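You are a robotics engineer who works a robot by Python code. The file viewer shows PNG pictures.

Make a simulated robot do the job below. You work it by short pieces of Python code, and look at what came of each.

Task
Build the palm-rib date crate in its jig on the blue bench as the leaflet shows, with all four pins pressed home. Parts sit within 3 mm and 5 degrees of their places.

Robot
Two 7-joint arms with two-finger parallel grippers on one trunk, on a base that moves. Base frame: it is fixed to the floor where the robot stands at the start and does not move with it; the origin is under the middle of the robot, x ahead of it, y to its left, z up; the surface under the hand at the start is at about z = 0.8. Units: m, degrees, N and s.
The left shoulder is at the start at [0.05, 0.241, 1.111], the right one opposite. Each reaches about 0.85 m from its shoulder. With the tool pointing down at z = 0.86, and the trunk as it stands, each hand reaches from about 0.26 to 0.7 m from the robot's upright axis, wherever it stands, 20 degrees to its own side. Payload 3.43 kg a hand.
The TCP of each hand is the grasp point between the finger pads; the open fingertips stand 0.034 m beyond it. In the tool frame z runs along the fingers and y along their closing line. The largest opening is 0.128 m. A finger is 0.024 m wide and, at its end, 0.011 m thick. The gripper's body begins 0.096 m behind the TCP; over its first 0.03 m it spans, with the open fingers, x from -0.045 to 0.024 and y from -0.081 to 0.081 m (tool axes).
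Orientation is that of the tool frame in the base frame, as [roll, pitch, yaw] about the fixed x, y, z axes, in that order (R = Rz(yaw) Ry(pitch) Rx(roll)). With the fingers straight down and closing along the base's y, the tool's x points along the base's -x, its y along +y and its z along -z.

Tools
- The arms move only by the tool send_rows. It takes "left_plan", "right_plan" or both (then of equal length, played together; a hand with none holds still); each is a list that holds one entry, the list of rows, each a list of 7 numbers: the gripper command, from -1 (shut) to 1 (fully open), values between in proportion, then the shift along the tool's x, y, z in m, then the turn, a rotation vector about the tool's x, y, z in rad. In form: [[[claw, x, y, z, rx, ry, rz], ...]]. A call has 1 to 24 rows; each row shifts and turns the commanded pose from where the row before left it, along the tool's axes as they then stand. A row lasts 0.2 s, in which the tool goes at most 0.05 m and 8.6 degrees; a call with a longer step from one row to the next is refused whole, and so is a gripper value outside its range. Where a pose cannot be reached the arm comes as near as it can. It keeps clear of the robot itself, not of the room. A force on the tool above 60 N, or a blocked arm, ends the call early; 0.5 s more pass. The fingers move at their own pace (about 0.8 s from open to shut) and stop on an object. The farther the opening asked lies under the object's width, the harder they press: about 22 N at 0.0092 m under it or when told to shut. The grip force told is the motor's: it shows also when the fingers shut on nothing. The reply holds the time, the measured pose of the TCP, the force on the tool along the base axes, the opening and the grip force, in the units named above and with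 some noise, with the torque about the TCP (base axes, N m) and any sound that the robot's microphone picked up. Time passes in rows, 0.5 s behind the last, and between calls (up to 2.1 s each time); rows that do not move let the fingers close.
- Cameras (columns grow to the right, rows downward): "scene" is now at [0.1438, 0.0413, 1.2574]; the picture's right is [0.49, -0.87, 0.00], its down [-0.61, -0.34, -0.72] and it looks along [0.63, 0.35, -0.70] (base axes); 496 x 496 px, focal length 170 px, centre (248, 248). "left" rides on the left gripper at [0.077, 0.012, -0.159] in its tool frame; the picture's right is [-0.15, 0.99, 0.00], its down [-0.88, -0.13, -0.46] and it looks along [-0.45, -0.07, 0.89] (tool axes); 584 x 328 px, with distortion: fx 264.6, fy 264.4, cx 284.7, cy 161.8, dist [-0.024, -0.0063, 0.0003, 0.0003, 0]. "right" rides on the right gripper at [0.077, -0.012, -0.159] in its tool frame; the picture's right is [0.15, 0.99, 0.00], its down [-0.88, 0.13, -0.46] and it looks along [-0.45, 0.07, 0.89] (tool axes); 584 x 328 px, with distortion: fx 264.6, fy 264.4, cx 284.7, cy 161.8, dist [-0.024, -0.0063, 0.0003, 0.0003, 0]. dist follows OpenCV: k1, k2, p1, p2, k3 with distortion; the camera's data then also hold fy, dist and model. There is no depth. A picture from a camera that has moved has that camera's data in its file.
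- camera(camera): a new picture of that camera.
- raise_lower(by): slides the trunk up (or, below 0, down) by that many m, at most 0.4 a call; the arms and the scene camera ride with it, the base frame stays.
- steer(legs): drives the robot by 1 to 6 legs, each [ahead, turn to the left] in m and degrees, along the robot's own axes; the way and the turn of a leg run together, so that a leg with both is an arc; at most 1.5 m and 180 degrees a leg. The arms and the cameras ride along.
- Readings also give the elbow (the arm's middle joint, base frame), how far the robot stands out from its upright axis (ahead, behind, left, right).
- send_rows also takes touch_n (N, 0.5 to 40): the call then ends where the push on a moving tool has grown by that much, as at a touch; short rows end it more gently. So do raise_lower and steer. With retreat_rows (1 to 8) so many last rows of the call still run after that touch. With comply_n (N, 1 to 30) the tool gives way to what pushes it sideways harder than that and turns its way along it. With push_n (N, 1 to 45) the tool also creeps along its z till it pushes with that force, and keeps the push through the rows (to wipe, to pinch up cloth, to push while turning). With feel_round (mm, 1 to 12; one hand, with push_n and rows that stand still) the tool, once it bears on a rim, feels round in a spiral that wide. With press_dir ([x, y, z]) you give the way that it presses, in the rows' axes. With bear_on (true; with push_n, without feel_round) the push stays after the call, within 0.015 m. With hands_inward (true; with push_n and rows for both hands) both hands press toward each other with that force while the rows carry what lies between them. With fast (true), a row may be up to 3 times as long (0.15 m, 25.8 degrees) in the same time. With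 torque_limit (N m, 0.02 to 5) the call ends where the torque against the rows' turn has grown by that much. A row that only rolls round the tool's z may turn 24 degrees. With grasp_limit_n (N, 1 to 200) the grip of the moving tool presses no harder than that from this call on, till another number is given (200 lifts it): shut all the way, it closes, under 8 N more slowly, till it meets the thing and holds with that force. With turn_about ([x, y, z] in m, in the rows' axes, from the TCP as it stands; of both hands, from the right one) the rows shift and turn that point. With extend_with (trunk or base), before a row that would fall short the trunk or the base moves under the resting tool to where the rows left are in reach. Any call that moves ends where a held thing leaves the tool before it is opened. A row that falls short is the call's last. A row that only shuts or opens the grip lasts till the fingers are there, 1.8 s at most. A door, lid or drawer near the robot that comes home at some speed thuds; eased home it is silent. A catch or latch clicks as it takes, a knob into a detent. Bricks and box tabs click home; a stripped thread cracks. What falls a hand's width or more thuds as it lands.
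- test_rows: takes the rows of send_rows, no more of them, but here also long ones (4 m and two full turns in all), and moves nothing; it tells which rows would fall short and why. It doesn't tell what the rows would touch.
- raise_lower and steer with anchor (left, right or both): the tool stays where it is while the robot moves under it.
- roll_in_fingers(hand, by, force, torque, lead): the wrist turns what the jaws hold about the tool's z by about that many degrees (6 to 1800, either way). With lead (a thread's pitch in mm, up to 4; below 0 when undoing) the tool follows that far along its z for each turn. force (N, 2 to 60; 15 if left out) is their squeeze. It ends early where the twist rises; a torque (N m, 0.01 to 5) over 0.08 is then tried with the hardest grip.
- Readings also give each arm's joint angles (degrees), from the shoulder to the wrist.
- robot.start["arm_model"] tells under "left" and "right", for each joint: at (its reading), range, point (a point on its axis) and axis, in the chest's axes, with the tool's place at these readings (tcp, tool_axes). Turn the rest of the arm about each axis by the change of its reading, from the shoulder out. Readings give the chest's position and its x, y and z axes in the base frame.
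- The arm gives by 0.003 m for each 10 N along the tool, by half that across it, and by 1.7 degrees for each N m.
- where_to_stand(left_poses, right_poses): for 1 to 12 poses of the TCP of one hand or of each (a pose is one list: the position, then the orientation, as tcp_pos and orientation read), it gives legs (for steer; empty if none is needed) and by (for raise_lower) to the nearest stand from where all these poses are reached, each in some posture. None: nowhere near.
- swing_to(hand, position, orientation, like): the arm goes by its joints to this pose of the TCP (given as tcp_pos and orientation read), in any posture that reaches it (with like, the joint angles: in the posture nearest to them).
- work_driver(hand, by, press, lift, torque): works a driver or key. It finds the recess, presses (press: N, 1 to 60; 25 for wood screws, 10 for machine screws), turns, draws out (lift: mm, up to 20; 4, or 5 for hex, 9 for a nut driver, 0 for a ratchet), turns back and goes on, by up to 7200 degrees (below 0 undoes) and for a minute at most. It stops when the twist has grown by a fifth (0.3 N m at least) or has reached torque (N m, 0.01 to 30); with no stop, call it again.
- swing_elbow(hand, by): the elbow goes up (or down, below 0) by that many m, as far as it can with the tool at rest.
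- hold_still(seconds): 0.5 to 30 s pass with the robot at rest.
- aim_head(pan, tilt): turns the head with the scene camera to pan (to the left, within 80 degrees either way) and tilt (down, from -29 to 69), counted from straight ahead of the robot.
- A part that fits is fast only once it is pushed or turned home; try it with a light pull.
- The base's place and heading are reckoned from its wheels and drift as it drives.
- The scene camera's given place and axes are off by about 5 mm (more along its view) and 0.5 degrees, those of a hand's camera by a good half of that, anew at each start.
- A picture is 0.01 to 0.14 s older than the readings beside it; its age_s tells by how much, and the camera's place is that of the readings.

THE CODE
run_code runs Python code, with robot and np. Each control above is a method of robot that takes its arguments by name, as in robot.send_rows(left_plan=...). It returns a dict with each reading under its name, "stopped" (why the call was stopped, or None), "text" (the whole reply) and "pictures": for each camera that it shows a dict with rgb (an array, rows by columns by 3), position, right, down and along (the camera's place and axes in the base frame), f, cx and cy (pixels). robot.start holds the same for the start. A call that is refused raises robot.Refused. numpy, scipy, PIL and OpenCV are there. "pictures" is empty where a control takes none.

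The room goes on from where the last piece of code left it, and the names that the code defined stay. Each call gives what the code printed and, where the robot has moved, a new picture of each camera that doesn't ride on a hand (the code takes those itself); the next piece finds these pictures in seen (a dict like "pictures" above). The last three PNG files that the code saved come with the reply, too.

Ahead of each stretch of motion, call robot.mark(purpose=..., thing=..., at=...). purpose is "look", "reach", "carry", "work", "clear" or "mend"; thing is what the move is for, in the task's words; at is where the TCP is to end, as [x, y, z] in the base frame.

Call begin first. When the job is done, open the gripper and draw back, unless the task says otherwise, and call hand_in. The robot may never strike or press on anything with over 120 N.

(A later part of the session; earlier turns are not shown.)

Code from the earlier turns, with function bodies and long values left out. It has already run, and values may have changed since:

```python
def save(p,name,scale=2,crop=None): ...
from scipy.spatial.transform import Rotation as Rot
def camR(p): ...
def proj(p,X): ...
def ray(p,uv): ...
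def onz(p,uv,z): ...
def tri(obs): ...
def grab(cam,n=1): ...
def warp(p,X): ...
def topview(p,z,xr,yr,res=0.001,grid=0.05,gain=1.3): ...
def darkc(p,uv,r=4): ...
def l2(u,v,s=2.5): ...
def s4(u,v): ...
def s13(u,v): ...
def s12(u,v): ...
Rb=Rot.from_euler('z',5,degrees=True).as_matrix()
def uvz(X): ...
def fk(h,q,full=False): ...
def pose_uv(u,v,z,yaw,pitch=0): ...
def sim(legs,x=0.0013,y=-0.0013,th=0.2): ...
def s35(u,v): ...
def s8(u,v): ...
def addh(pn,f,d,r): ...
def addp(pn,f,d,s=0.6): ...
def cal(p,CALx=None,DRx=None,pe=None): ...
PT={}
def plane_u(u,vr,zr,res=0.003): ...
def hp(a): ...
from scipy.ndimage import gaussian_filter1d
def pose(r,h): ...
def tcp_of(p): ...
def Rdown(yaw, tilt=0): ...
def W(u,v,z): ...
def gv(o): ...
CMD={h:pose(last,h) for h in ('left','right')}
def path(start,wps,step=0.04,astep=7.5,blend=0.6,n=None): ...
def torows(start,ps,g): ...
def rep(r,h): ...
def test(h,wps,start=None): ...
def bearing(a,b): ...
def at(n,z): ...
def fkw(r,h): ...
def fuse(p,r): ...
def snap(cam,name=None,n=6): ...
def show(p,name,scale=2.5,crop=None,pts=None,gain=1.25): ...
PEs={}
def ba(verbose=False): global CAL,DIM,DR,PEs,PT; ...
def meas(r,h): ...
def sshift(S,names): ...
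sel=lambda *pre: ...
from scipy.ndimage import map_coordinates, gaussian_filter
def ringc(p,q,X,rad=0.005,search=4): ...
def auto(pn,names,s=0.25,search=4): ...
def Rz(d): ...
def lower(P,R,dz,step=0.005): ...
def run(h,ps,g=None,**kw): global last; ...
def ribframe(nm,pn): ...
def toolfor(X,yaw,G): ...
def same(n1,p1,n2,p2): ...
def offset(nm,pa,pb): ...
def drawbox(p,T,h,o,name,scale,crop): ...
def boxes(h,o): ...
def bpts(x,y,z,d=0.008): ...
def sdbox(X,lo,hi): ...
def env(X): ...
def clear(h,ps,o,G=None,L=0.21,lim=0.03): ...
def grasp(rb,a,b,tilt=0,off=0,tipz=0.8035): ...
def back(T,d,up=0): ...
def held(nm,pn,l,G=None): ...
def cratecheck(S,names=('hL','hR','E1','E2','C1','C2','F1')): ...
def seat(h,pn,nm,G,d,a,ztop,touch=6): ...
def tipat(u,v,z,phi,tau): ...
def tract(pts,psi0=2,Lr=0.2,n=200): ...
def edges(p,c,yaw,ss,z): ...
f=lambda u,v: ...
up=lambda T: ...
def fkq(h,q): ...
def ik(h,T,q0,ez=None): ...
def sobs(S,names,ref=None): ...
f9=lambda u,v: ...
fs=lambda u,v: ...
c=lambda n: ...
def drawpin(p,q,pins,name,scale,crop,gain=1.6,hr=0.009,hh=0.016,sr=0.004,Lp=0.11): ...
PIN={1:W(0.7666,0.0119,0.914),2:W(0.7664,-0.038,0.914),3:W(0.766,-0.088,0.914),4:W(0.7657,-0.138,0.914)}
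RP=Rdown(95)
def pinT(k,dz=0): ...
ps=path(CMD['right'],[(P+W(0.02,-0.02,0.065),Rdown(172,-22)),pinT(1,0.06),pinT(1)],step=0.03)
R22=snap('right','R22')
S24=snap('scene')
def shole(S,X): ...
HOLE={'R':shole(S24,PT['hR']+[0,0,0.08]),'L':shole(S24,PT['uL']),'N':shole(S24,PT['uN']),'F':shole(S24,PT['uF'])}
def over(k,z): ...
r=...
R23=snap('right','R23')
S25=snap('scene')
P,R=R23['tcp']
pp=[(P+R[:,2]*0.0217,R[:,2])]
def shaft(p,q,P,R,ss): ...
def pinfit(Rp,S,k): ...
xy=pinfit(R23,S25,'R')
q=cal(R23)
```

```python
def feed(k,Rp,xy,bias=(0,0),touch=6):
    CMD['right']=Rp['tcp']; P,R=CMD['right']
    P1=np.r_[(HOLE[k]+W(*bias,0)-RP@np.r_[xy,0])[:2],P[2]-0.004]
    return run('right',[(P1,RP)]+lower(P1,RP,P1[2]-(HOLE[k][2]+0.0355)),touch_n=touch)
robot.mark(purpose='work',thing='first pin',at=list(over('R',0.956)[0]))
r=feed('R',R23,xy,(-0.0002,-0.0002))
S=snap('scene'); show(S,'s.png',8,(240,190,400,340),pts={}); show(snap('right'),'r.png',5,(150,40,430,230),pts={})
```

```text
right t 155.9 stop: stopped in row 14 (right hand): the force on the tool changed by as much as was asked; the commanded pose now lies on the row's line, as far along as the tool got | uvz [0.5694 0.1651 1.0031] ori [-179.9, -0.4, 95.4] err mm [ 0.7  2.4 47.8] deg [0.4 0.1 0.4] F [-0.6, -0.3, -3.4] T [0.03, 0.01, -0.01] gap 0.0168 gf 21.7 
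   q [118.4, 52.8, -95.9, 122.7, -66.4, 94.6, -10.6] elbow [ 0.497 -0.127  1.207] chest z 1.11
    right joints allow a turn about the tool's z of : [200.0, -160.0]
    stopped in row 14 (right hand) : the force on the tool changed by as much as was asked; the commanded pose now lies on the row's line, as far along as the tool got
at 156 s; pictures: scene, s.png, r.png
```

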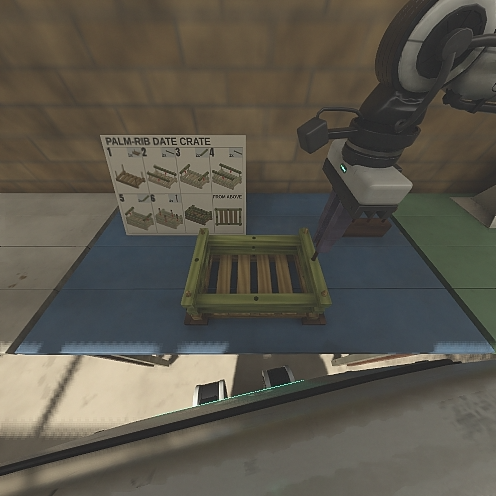

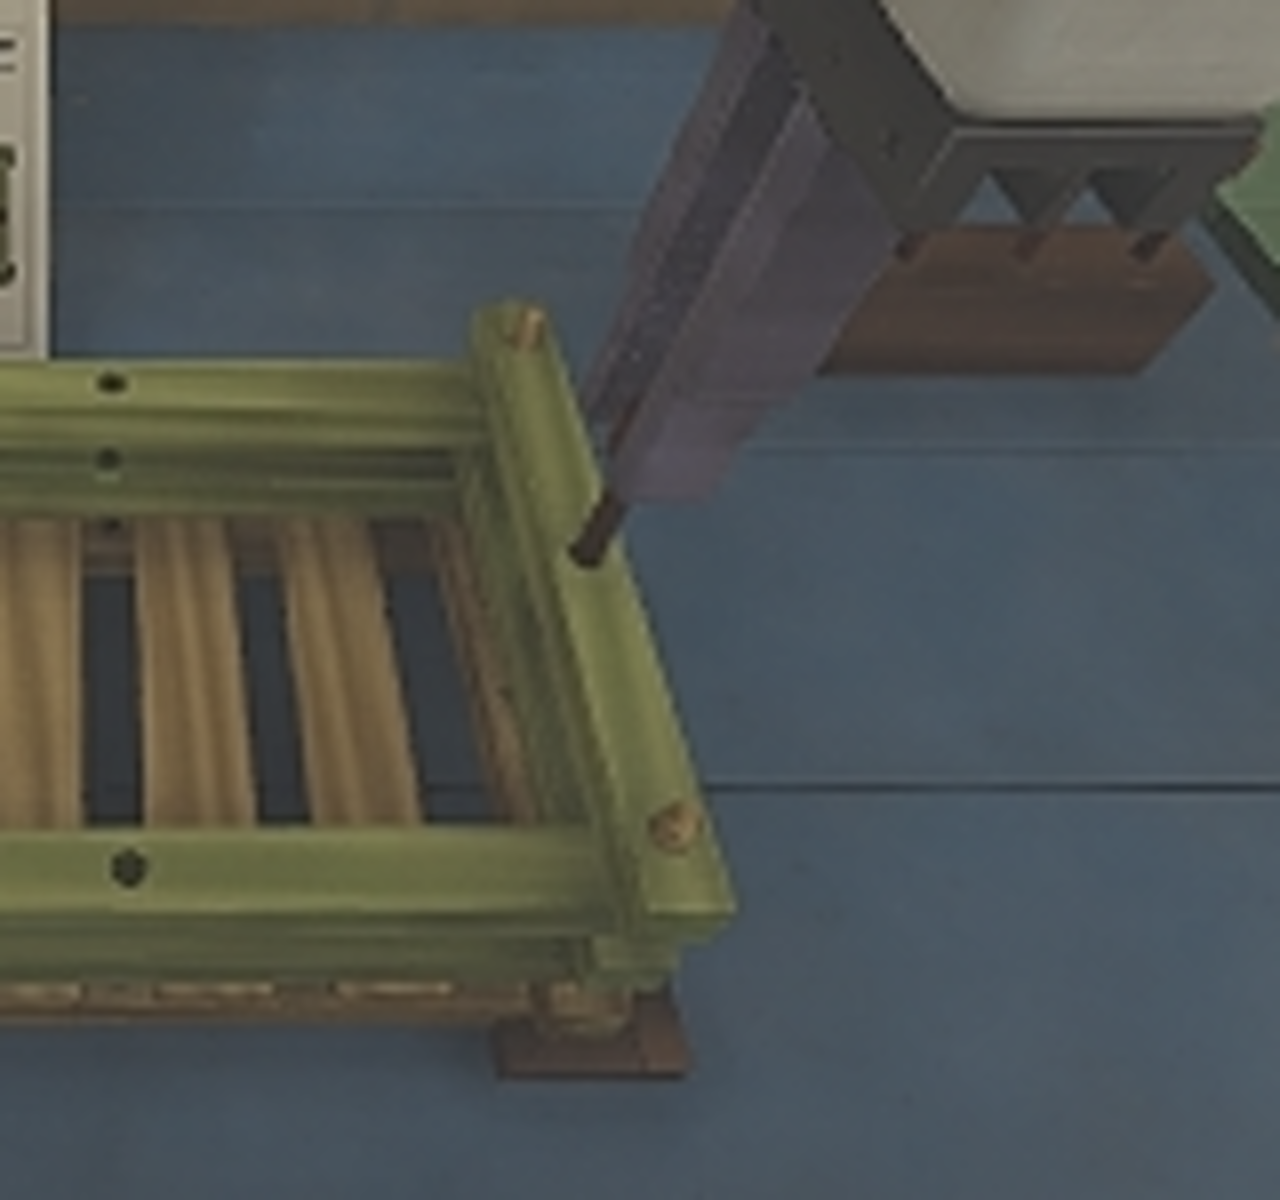

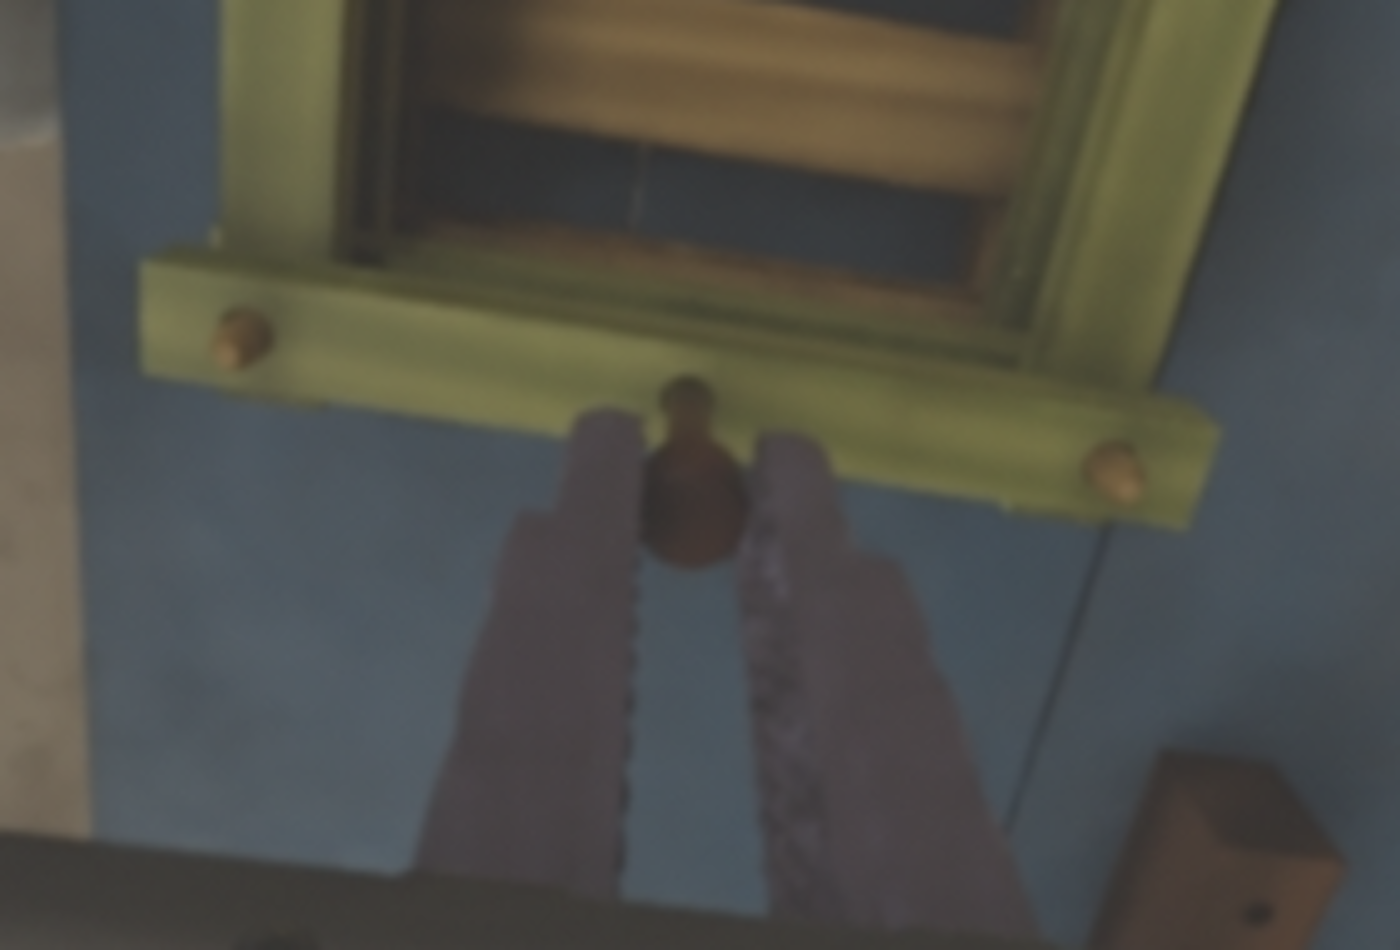

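```python
P,R=CMD['right']
P1=P+W(-0.0002,-0.001,-0.002); R1=Rot.from_matrix([R,RP]).mean().as_matrix()
r=run('right',[(P1,R1)]+lower(P1,R1,P1[2]-0.9545,0.004),touch_n=20)
S=snap('scene'); show(S,'s.png',8,(240,190,400,340),pts={}); show(snap('right'),'r.png',5,(150,40,430,230),pts={})
```

```text
right t 158.9 stop: None | uvz [0.5693 0.1637 0.9599] ori [180.0, -0.3, 94.9] err mm [0.4 0.2 5.4] deg [ 0.11 -0.05 -0.29] F [-1.4, 0.7, 7.6] T [0.07, 0.1, -0.01] gap 0.0168 gf 21.9 
   q [113.3, 54.0, -98.5, 125.8, -72.8, 90.2, -9.3] elbow [ 0.504 -0.131  1.188] chest z 1.1102
    right joints allow a turn about the tool's z of : [190.0, -160.0]
at 159 s; pictures: scene, s.png, r.png
```

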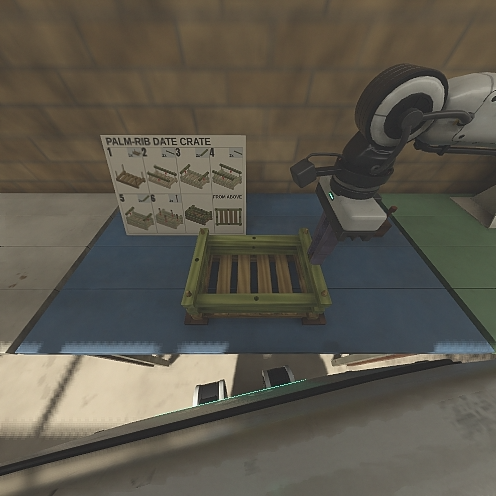

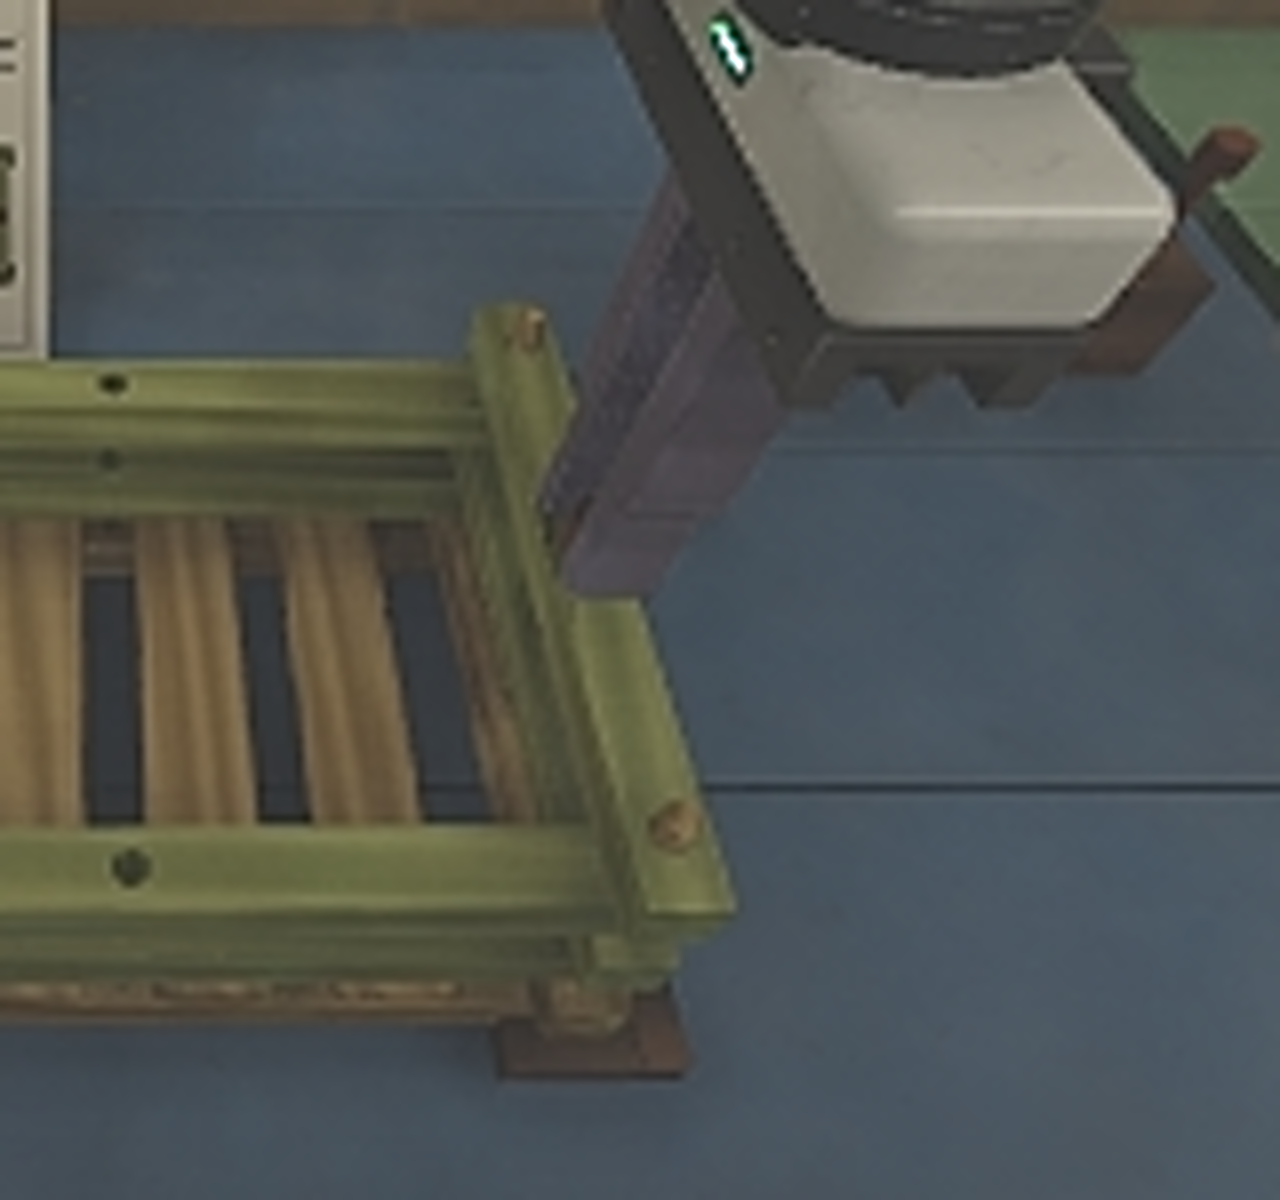

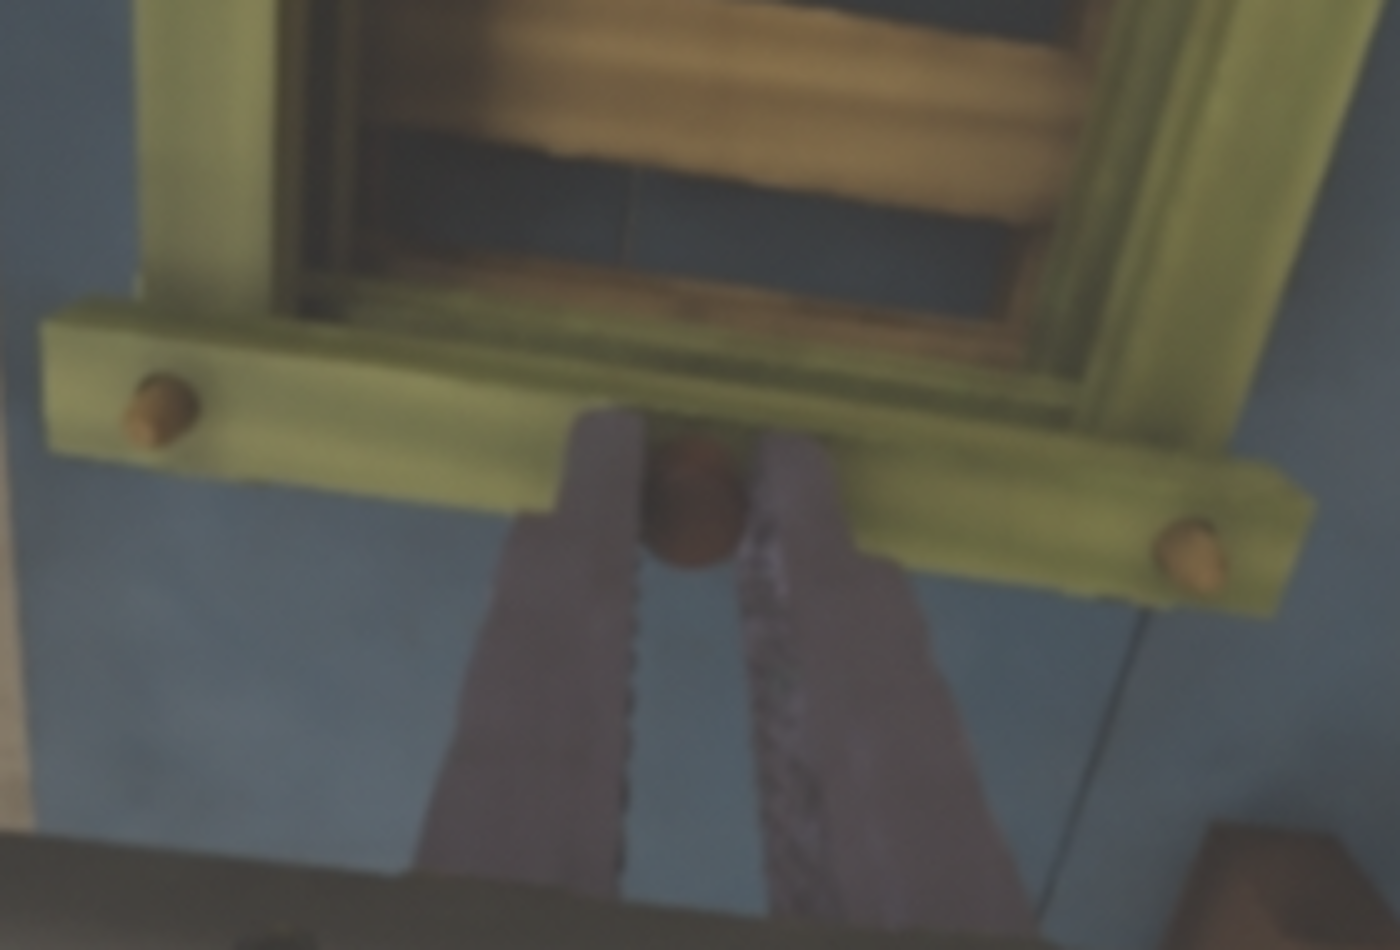

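```python
T=CMD['right']
r=run('right',[T]*6,push_n=25)
print(r['text'])
S=snap('scene'); show(S,'s.png',8,(240,190,400,340),pts={}); Rx=snap('right'); show(Rx,'r.png',5,(150,40,430,230),pts={})
```

```text
right t 160.3 stop: None | uvz [0.5691 0.1641 0.9537] ori [180.0, -0.4, 94.8] err mm [-0.3  0.7 -5.9] deg [ 0.06  0.01 -0.09] F [-3.1, -1.7, 25.6] T [-0.09, 0.18, -0.01] gap 0.0165 gf 22.4 
   q [112.3, 54.0, -98.8, 126.1, -73.9, 89.7, -9.1] elbow [ 0.501 -0.131  1.184] chest z 1.1119
    left_mean force : [0.03, -0.16, 0.05]
    right_mean force : [-1.89, -0.42, 17.55]
    right joints allow a turn about the tool's z of : [180.0, -160.0]
    heard : snap
t: 160.3
left_tcp_pos: [0.388, 0.8403, 0.9984]
left_orientation: [-179.5, 30.1, 120.1]
left_force: [-0.6, -0.7, -0.1]
left_mean force: [0.03, -0.16, 0.05]
left_wrist_torque: [0.01, -0.01, -0.02]
left_finger_gap: 0.0507
left_gripper_force: 0.0
left_joint angles: [106.0, 96.6, -87.6, 98.9, 119.8, -97.7, -65.6]
left_elbow: [0.0563, 0.8596, 1.1086]
right_tcp_pos: [0.5526, 0.2131, 0.9537]
right_orientation: [180.0, -0.4, 94.8]
right_force: [-3.1, -1.7, 25.6]
right_mean force: [-1.89, -0.42, 17.55]
right_wrist_torque: [-0.09, 0.18, -0.01]
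right_finger_gap: 0.0165
right_gripper_force: 22.4
right_joint angles: [112.3, 54.0, -98.8, 126.1, -73.9, 89.7, -9.1]
right_elbow: [0.5103, -0.0864, 1.184]
right joints allow a turn about the tool's z of: [180.0, -160.0]
trunk travel left (down, up): [-0.283, 0.119]
robot x, y, heading: [0.1627, 0.316, 14.9]
stands out: [0.417, 0.28, 0.617, 0.542]
chest position: [0.1616, 0.3194, 1.1119]
chest axes: [[0.9672, 0.2539, 0.0017], [-0.2539, 0.9672, -0.0008], [-0.0019, 0.0003, 1.0]]
head pan, tilt: [-10.1, 52.0]
heard: snap
at 160 s; pictures: scene, s.png, r.png
```

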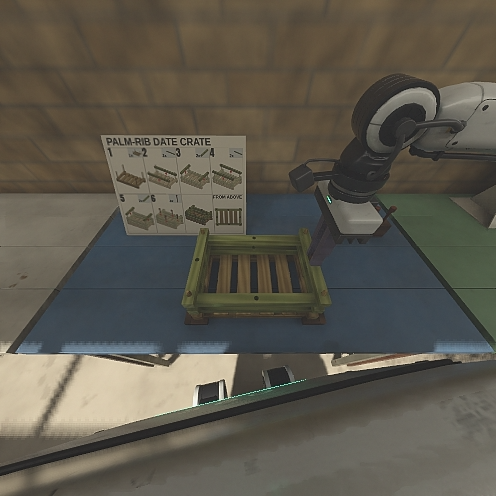

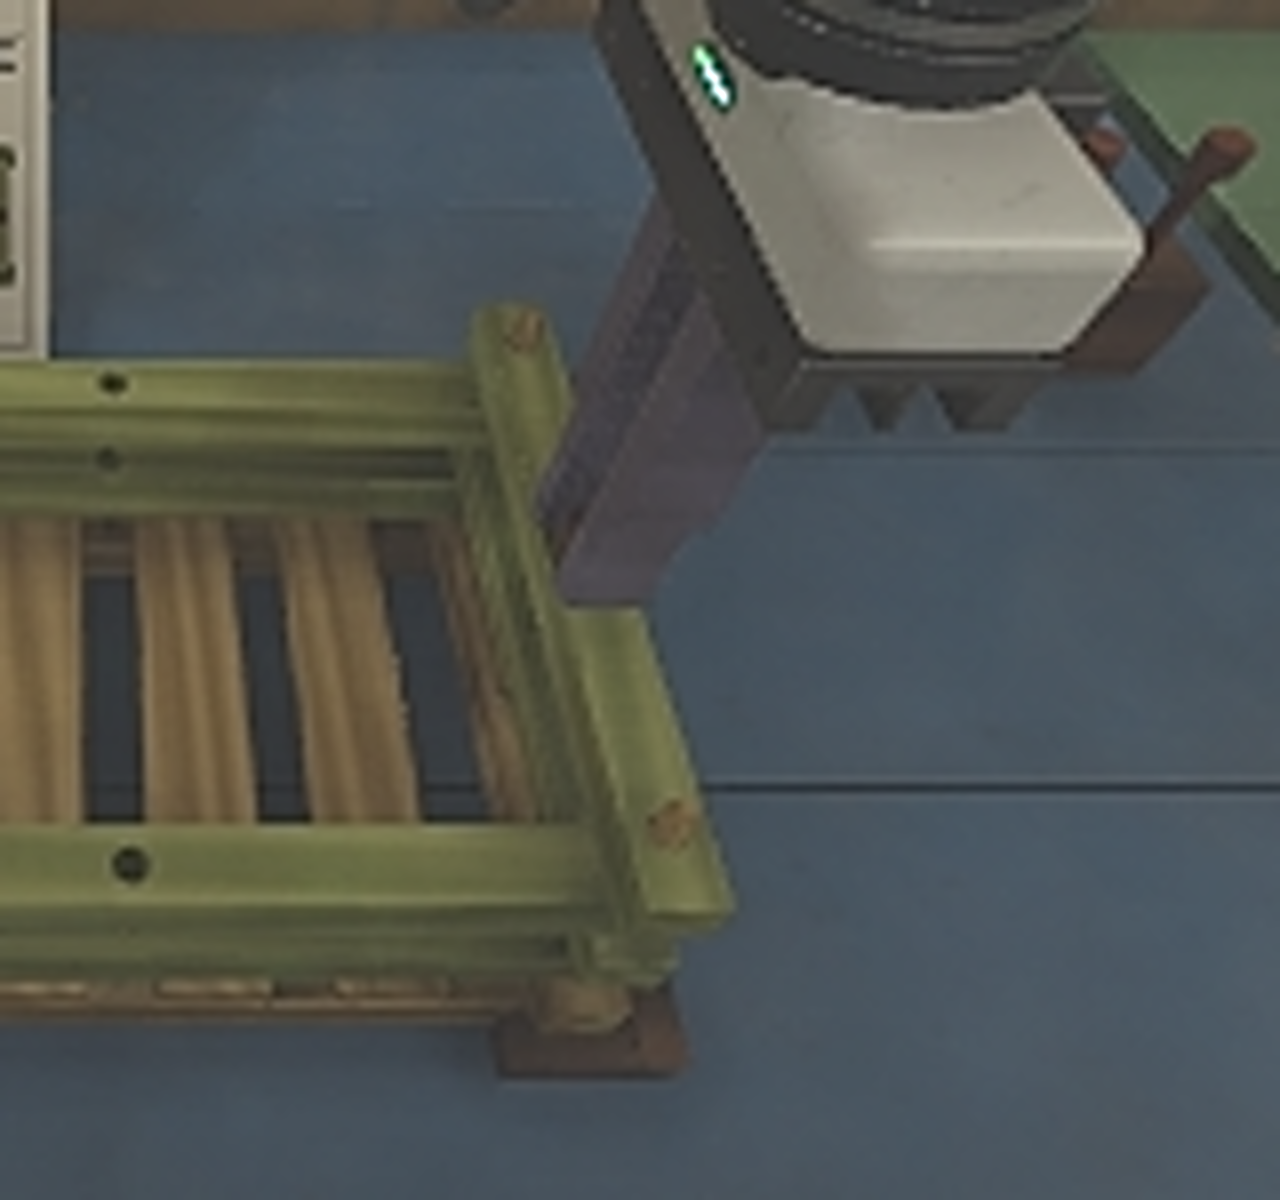

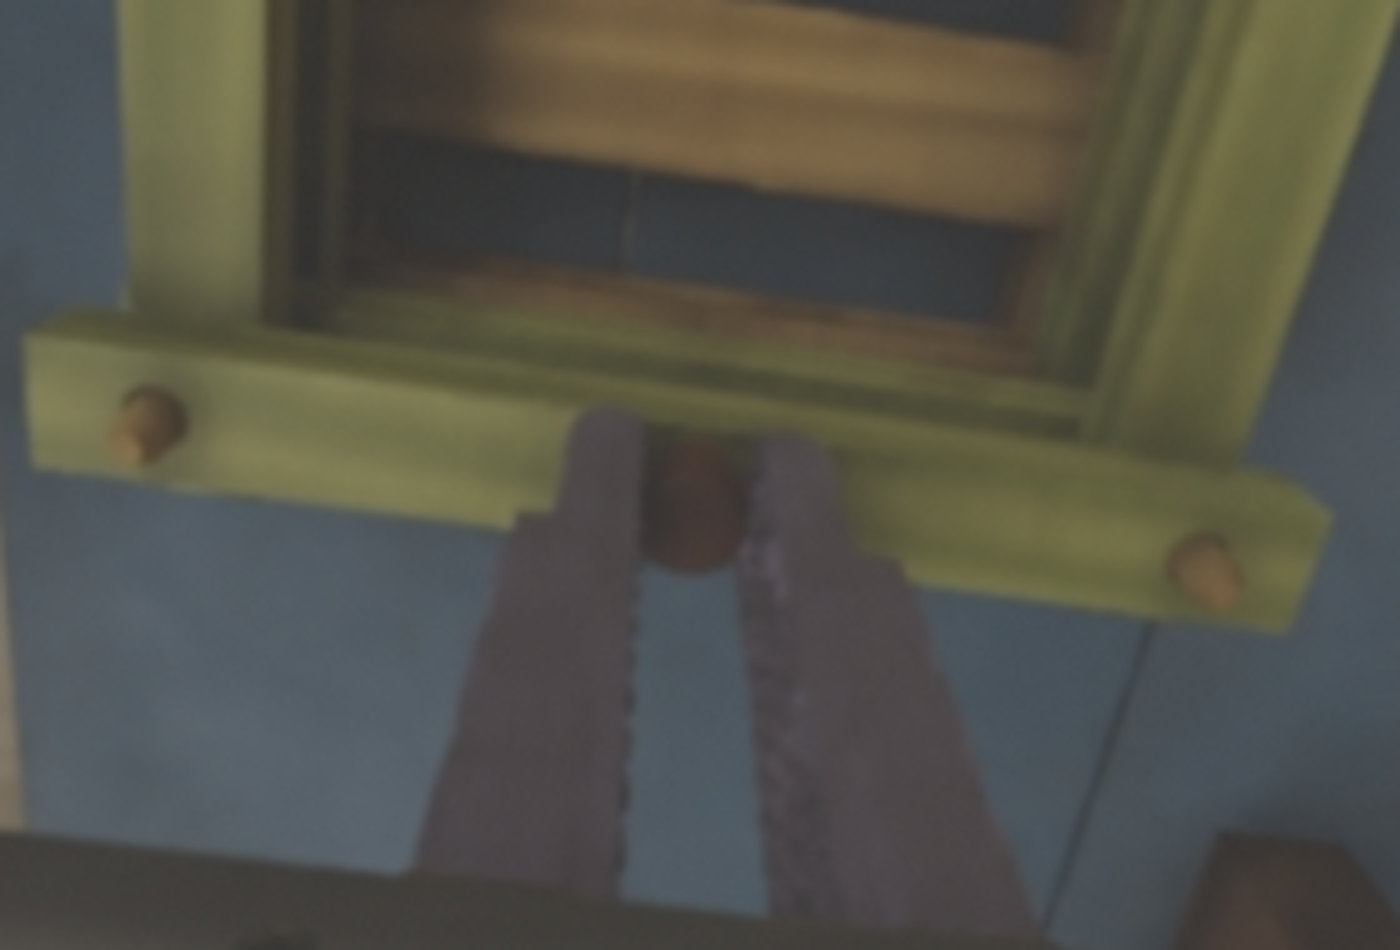

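```python
P,R=CMD['right']
r=run('right',[(P+[0,0,0.003],R)])
```

```text
right t 160.9 stop: None | uvz [0.5691 0.1641 0.9537] ori [180.0, -0.4, 94.8] err mm [ 0.4 -0.  -3.3] deg [ 0.06  0.02 -0.04] F [-1.4, 0.1, 18.5] T [-0.14, 0.2, 0.03] gap 0.0165 gf 22.3 
   q [112.2, 54.1, -98.6, 126.1, -73.9, 89.8, -9.0] elbow [ 0.502 -0.129  1.182] chest z 1.1117
    right joints allow a turn about the tool's z of : [180.0, -160.0]
at 161 s; pictures: scene
```

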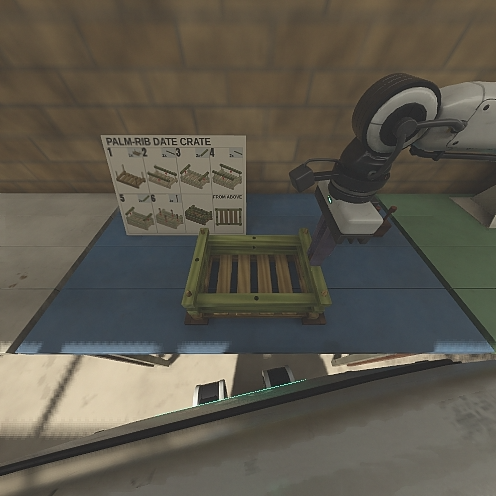

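```python
P,R=CMD['right']
r=run('right',lower(P,R,-0.0105,0.004))
```

```text
right t 161.8 stop: None | uvz [0.57   0.1623 0.9547] ori [-179.9, -0.4, 94.8] err mm [ 1.2 -1.8 -9.8] deg [0.04 0.11 0.02] F [-0.4, 0.5, -3.9] T [0.04, 0.03, 0.0] gap 0.0165 gf 22.6 
   q [112.4, 54.2, -98.3, 126.3, -73.7, 90.0, -8.9] elbow [ 0.502 -0.132  1.185] chest z 1.1109
    right joints allow a turn about the tool's z of : [180.0, -160.0]
at 162 s; pictures: scene
```

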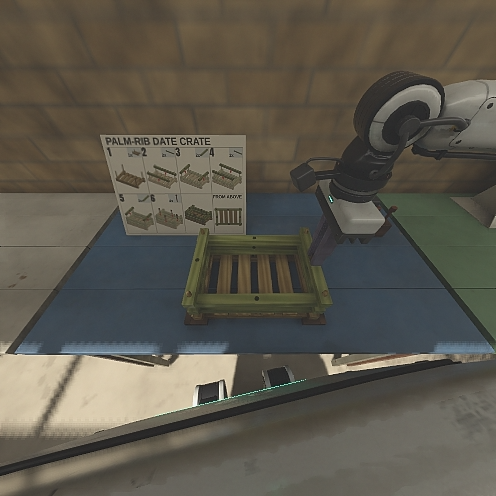

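```python
def getpin(k,prev,name):
    P,R=CMD['right']
    robot.mark(purpose='clear',thing=prev,at=list(P+[0,0,0.03]))
    run('right',[(P,R)]+path((P,R),[(P+[0,0,0.03],R)]),gv(0.04))
    robot.mark(purpose='reach',thing=name,at=list(pinT(k)[0]))
    d=pinT(k)[0]-P; d[2]=0; d/=np.linalg.norm(d)
    ps=path(CMD['right'],[(np.r_[P[:2],1.0]+0.02*d,RP),pinT(k,0.06),pinT(k,0.0008)],step=0.038,blend=0.5); clear('right',ps[:-3],0.04)
    run('right',ps,gv(0.04))
    Rp=snap('right'); S=snap('scene'); CMD['right']=Rp['tcp']; e=(Rp['tcp'][0]-pinT(k,0.0005)[0])@Rb; print('at pin err',np.round(e*1e3,1))
    return Rp,S,e
def carrypin(k,side,name,e):
    P,R=CMD['right']; ps=[]
    if abs(e[0])>0.0015 or abs(e[1])>0.003 or abs(e[2])>0.0013: P=pinT(k,0.0005)[0]; ps=[(P,R),(P,R)]
    r=run('right',ps+[(P,R)],[gv(0.04)]*len(ps)+[-1]); assert 0.015<r['right_finger_gap']<0.018
    zg=CMD['right'][0][2]; zt=HOLE[side][2]
    robot.mark(purpose='carry',thing=name,at=list(over(side,zt+0.036)[0]))
    P,R=CMD['right']; d=over(side,0)[0]-P; d[2]=0; d/=np.linalg.norm(d)
    ps=[(P+[0,0,z],R) for z in (0.005,0.015,0.03,0.047,0.066)]
    ps+=path(ps[-1],[(P+[0,0,0.1],R),(np.r_[P[:2],1.09]+0.12*d,RP),over(side,1.087),over(side,zt+0.144)],step=0.04,blend=0.5)
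    X=np.array([p[0]+p[1][:,2]*0.136 for p in ps])@Rb; E=env(X); print({k:round(float(v[5:].min()),3) for k,v in E.items()})
    r=run('right',ps)
    Rp=snap('right'); S=snap('scene'); P,R=Rp['tcp']; pp=[(P+R[:,2]*0.0225,R[:,2])]
    drawpin(Rp,cal(Rp),pp,'a.png',6,(210,60,370,190),hr=0.0085,hh=0.014)
    return Rp,S,zg
Rp,S26,e=getpin(2,'first pin','second pin')
for k in 'LNF': HOLE[k]=shole(S26,HOLE[k])
print({k:np.round(v@Rb,4) for k,v in HOLE.items()})
show(S26,'s0.png',6,(170,170,410,350),pts={})
R24,S27,zg=carrypin(2,'L','second pin',e)
show(S27,'s.png',6,(130,170,370,350),pts={})
xy=pinfit(R24,S27,'L')
```

```text
right t 164.0 stop: None | uvz [0.5695 0.1645 0.9862] ori [-179.9, -0.4, 94.8] err mm [-0.2  1.6  1.3] deg [ 0.01  0.09 -0.  ] F [0.5, 0.4, 0.1] T [0.0, 0.02, -0.04] gap 0.0395 gf 0.1 
   q [115.1, 53.5, -95.4, 124.3, -69.3, 93.6, -9.4] elbow [ 0.502 -0.13   1.194] chest z 1.1111
    right joints allow a turn about the tool's z of : [200.0, -160.0]
8 rows; clear mm: {}
right t 166.7 stop: None | uvz [ 0.7667 -0.0382  0.9389] ori [-179.9, 0.3, 95.2] err mm [ 0.3 -0.2  1.3] deg [-0.3  0.1  0.2] F [0.3, -0.2, -0.1] T [-0.02, 0.02, -0.01] gap 0.0395 gf 0.1 
   q [105.6, 59.9, -101.6, 77.1, -83.1, 93.8, -64.0] elbow [ 0.489 -0.154  1.152] chest z 1.1107
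    right joints allow a turn about the tool's z of : [230.0, -100.0]
at pin err [-0.2 -0.7  1.5]
{'R': array([0.5692, 0.1639, 0.9198]), 'L': array([0.5706, 0.4325, 0.9198]), 'N': array([0.4847, 0.2982, 0.8998]), 'F': array([0.6554, 0.2974, 0.8998])}
right t 167.9 stop: None | uvz [ 0.7682 -0.0368  0.9378] ori [-179.9, 0.3, 95.2] err mm [1.8 1.2 0.5] deg [ 0.01  0.07 -0.07] F [0.6, -0.4, 0.2] T [0.01, 0.0, 0.0] gap 0.0167 gf 21.9 
   q [105.4, 59.7, -101.6, 76.9, -83.1, 93.6, -64.0] elbow [ 0.491 -0.15   1.156] chest z 1.1107
    left_mean force : [-0.17, 0.19, 0.25]
    right_mean force : [-0.12, -0.03, -0.02]
    right joints allow a turn about the tool's z of : [230.0, -100.0]
{'wall': 0.253, 'table': 0.087, 'leaf': 0.146, 'posts': 0.033, 'pins': -0.009, 'crate': 0.008}
right t 172.5 stop: None | uvz [0.5712 0.4326 1.0638] ori [179.8, -0.1, 94.8] err mm [ 0.6  0.  -0. ] deg [ 0.1 -0.2 -0.2] F [-0.8, 1.1, 0.8] T [0.01, -0.01, 0.04] gap 0.0167 gf 21.6 
   q [121.7, 0.9, -93.9, 79.1, -58.6, 92.9, -2.2] elbow [0.536 0.134 1.271] chest z 1.1114
    right joints allow a turn about the tool's z of : [200.0, -170.0]
[(1.7, 5.8), (1.7, 4.8), (-9.8, 2.3), (9.2, 3.5), (4.6, 12.7), (0.5, 6.2), (0.8, 6.6), (1.0, 7.0)]
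[(0.4, 8.3), (0.3, 8.2), (-0.1, 8.1), (-0.1, 7.7), (0.1, 7.8), (0.1, 8.2), (0.0, 8.1), (-0.3, 8.0)]
shaft offset in tool [-0.5 -0.7] tip-hole [-0.1 -0.7 13.6]
at 172 s; pictures: scene, s0.png, a.png, s.png
```

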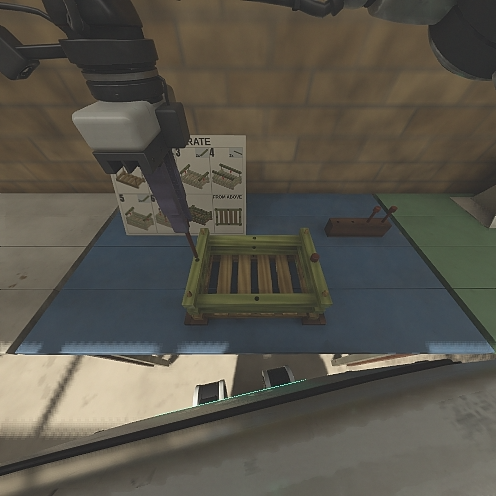

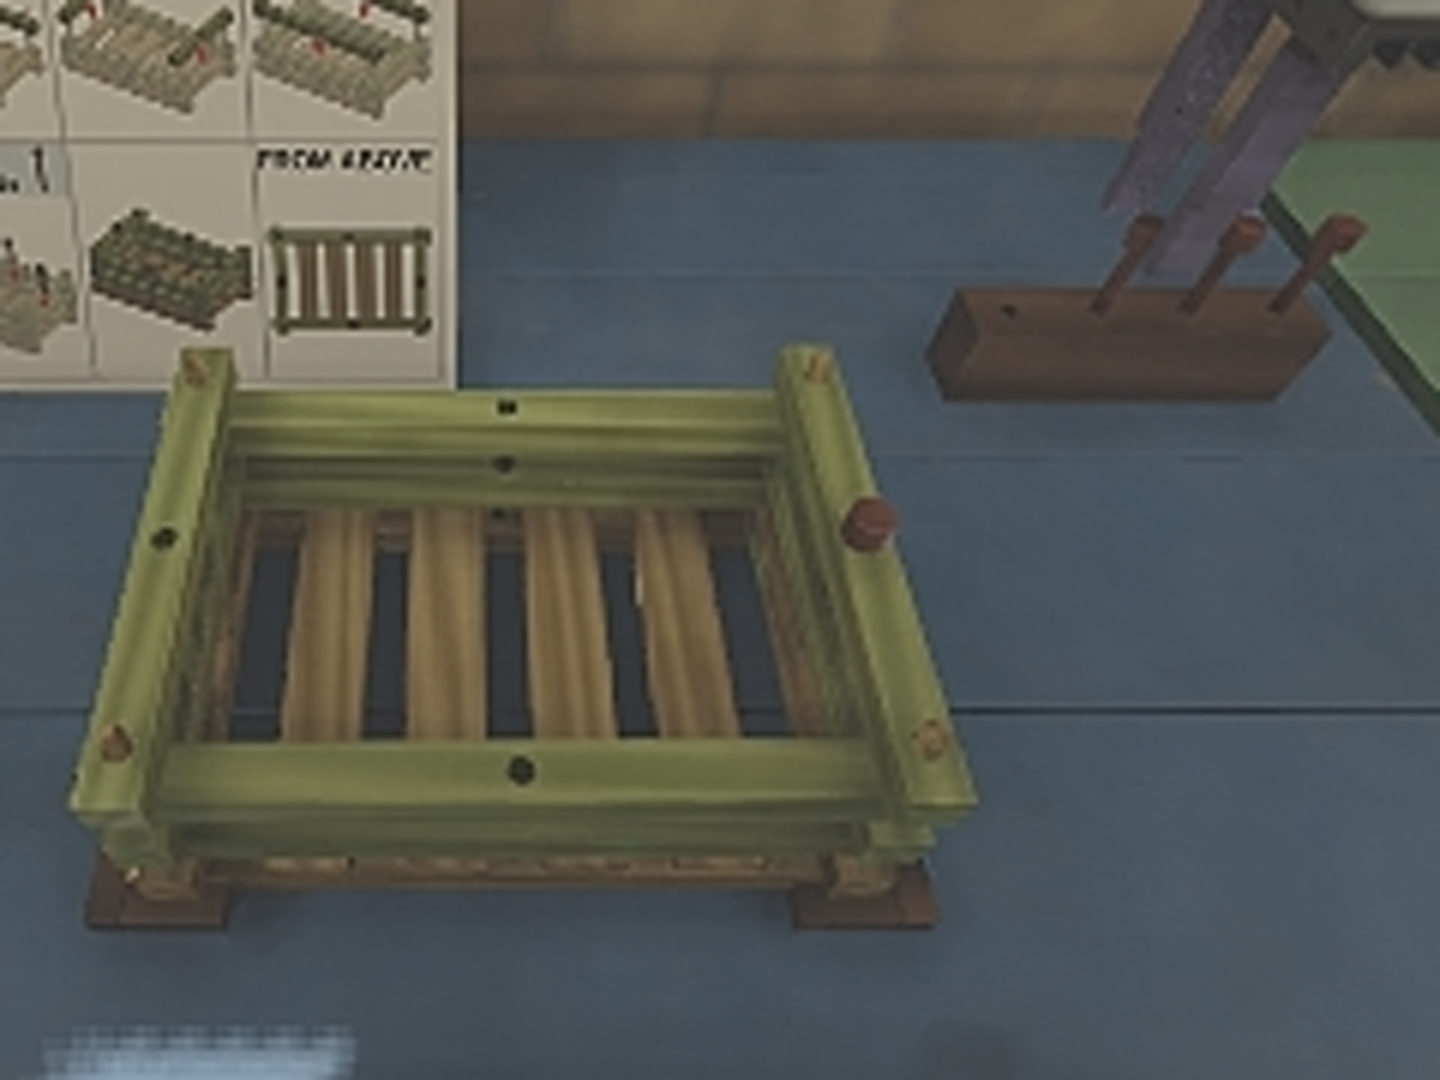

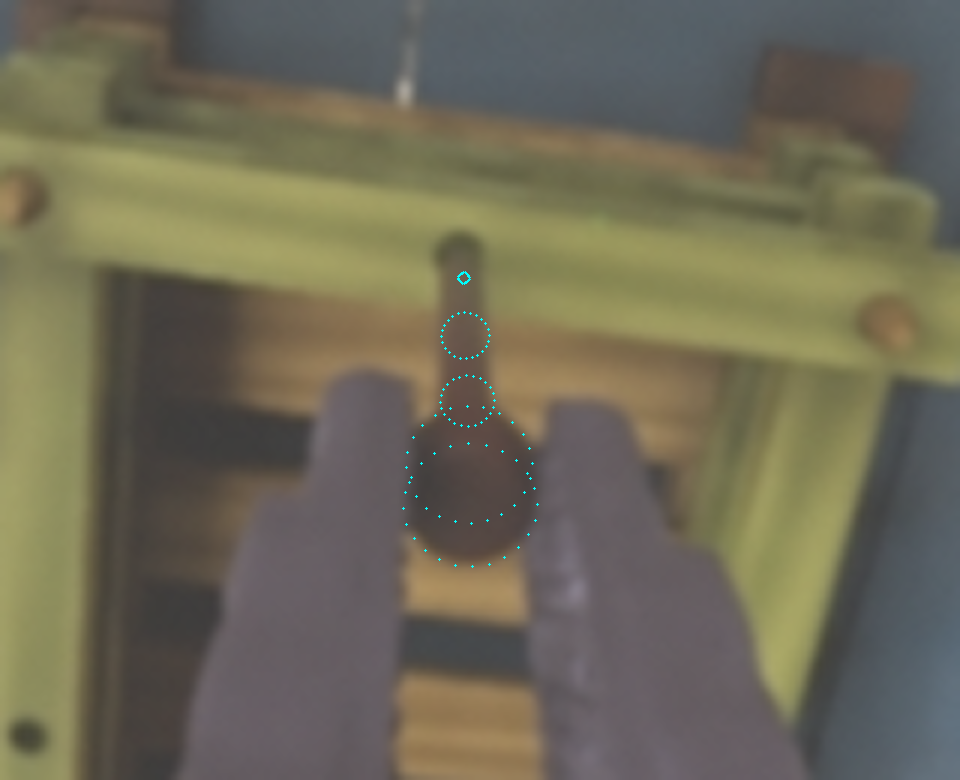

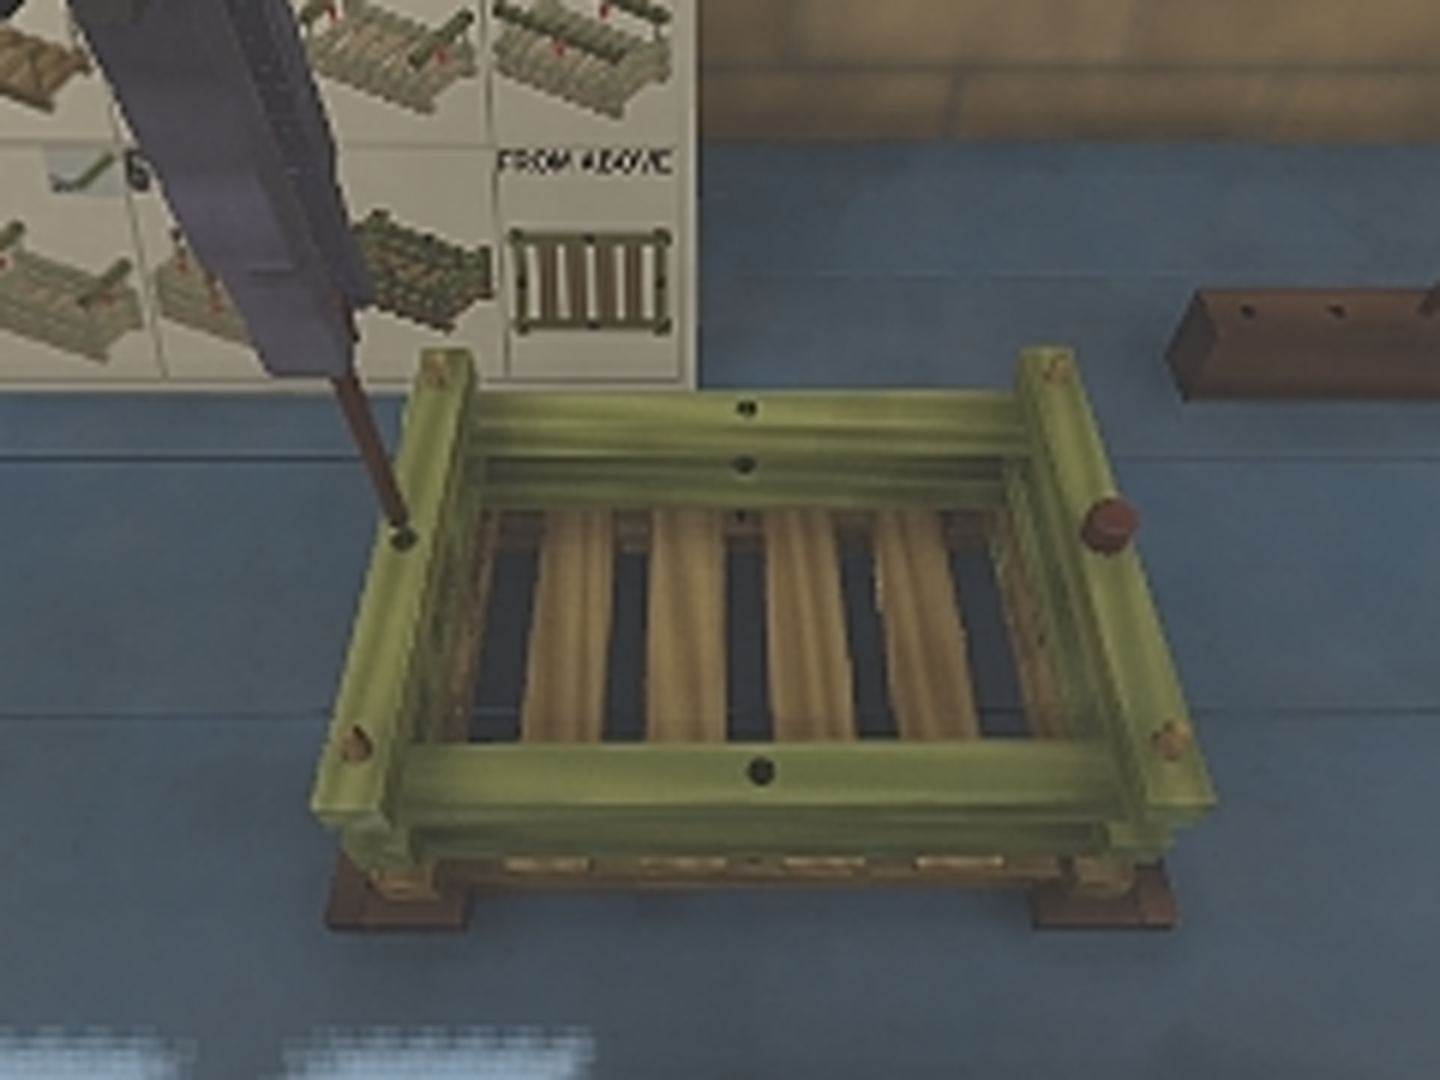

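```python
def home(side,Rp,xy,zg,bias=(0,0)):
    zh=HOLE[side][2]+zg-0.90
    r=feed(side,Rp,xy,bias,touch=16); left=CMD['right'][0][2]-zh; print('to go mm',round(left*1e3,1))
    if left<0.008 and 'heard' not in r:
        r=run('right',[CMD['right']]*6,push_n=24); print('to go mm',round((CMD['right'][0][2]-zh)*1e3,1))
    return r
robot.mark(purpose='work',thing='second pin',at=list(over('L',0.956)[0]))
r=home('L',R24,np.array([-0.3,-0.5]),zg,(-0.0001,0.0))
S=snap('scene'); show(S,'s.png',6,(130,170,370,350),pts={}); show(snap('right'),'r.png',5,(150,40,430,230),pts={})
```

```text
Traceback (most recent call last):
  File "code62", line 8, in <module>
    r=home('L',R24,np.array([-0.3,-0.5]),zg,(-0.0001,0.0))
  File "code62", line 3, in home
    r=feed(side,Rp,xy,bias,touch=16); left=CMD['right'][0][2]-zh; print('to go mm',round(left*1e3,1))
  File "code56", line 4, in feed
    return run('right',[(P1,RP)]+lower(P1,RP,P1[2]-(HOLE[k][2]+0.0355)),touch_n=touch)
  File "code19", line 6, in run
    r=robot.send_rows(**{h+'_plan':[rows]},**kw); last=r
Refused: row 1 steps farther than a row can; nothing moved
at 172 s; pictures: scene
```

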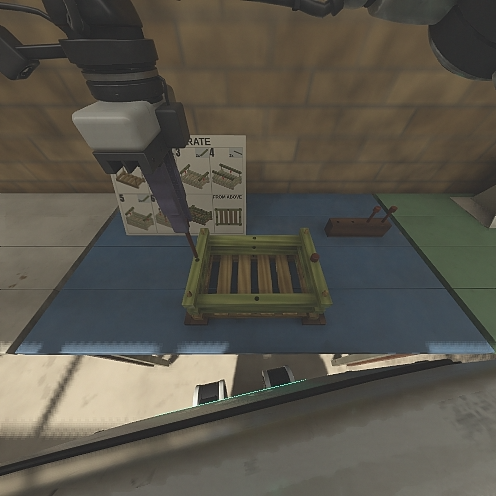

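```python
def feed(k,Rp,xy,bias=(0,0),touch=6):
    CMD['right']=Rp['tcp']; P,R=CMD['right']
    P1=np.r_[(HOLE[k]+W(*bias,0)-RP@np.r_[xy,0])[:2],P[2]-0.004]; assert np.linalg.norm(P1-P)<0.008
    return run('right',[(P1,RP)]+lower(P1,RP,P1[2]-(HOLE[k][2]+0.0355)),touch_n=touch)
r=home('L',R24,np.array([-0.0003,-0.0005]),zg,(-0.0001,0.0))
S=snap('scene'); show(S,'s.png',6,(130,170,370,350),pts={}); show(snap('right'),'r.png',5,(150,40,430,230),pts={})
```

```text
right t 177.3 stop: None | uvz [0.5705 0.4342 0.9593] ori [179.9, -0.1, 95.0] err mm [-0.5  1.4  4. ] deg [ 0.1 -0.1 -0. ] F [-1.5, -0.4, 9.1] T [-0.09, 0.0, 0.0] gap 0.0167 gf 21.6 
   q [113.5, 1.3, -101.2, 87.4, -65.9, 81.3, 1.5] elbow [0.562 0.133 1.234] chest z 1.1126
    right joints allow a turn about the tool's z of : [190.0, -170.0]
    heard : snap
to go mm 2.1
at 177 s; pictures: scene, s.png, r.png
```

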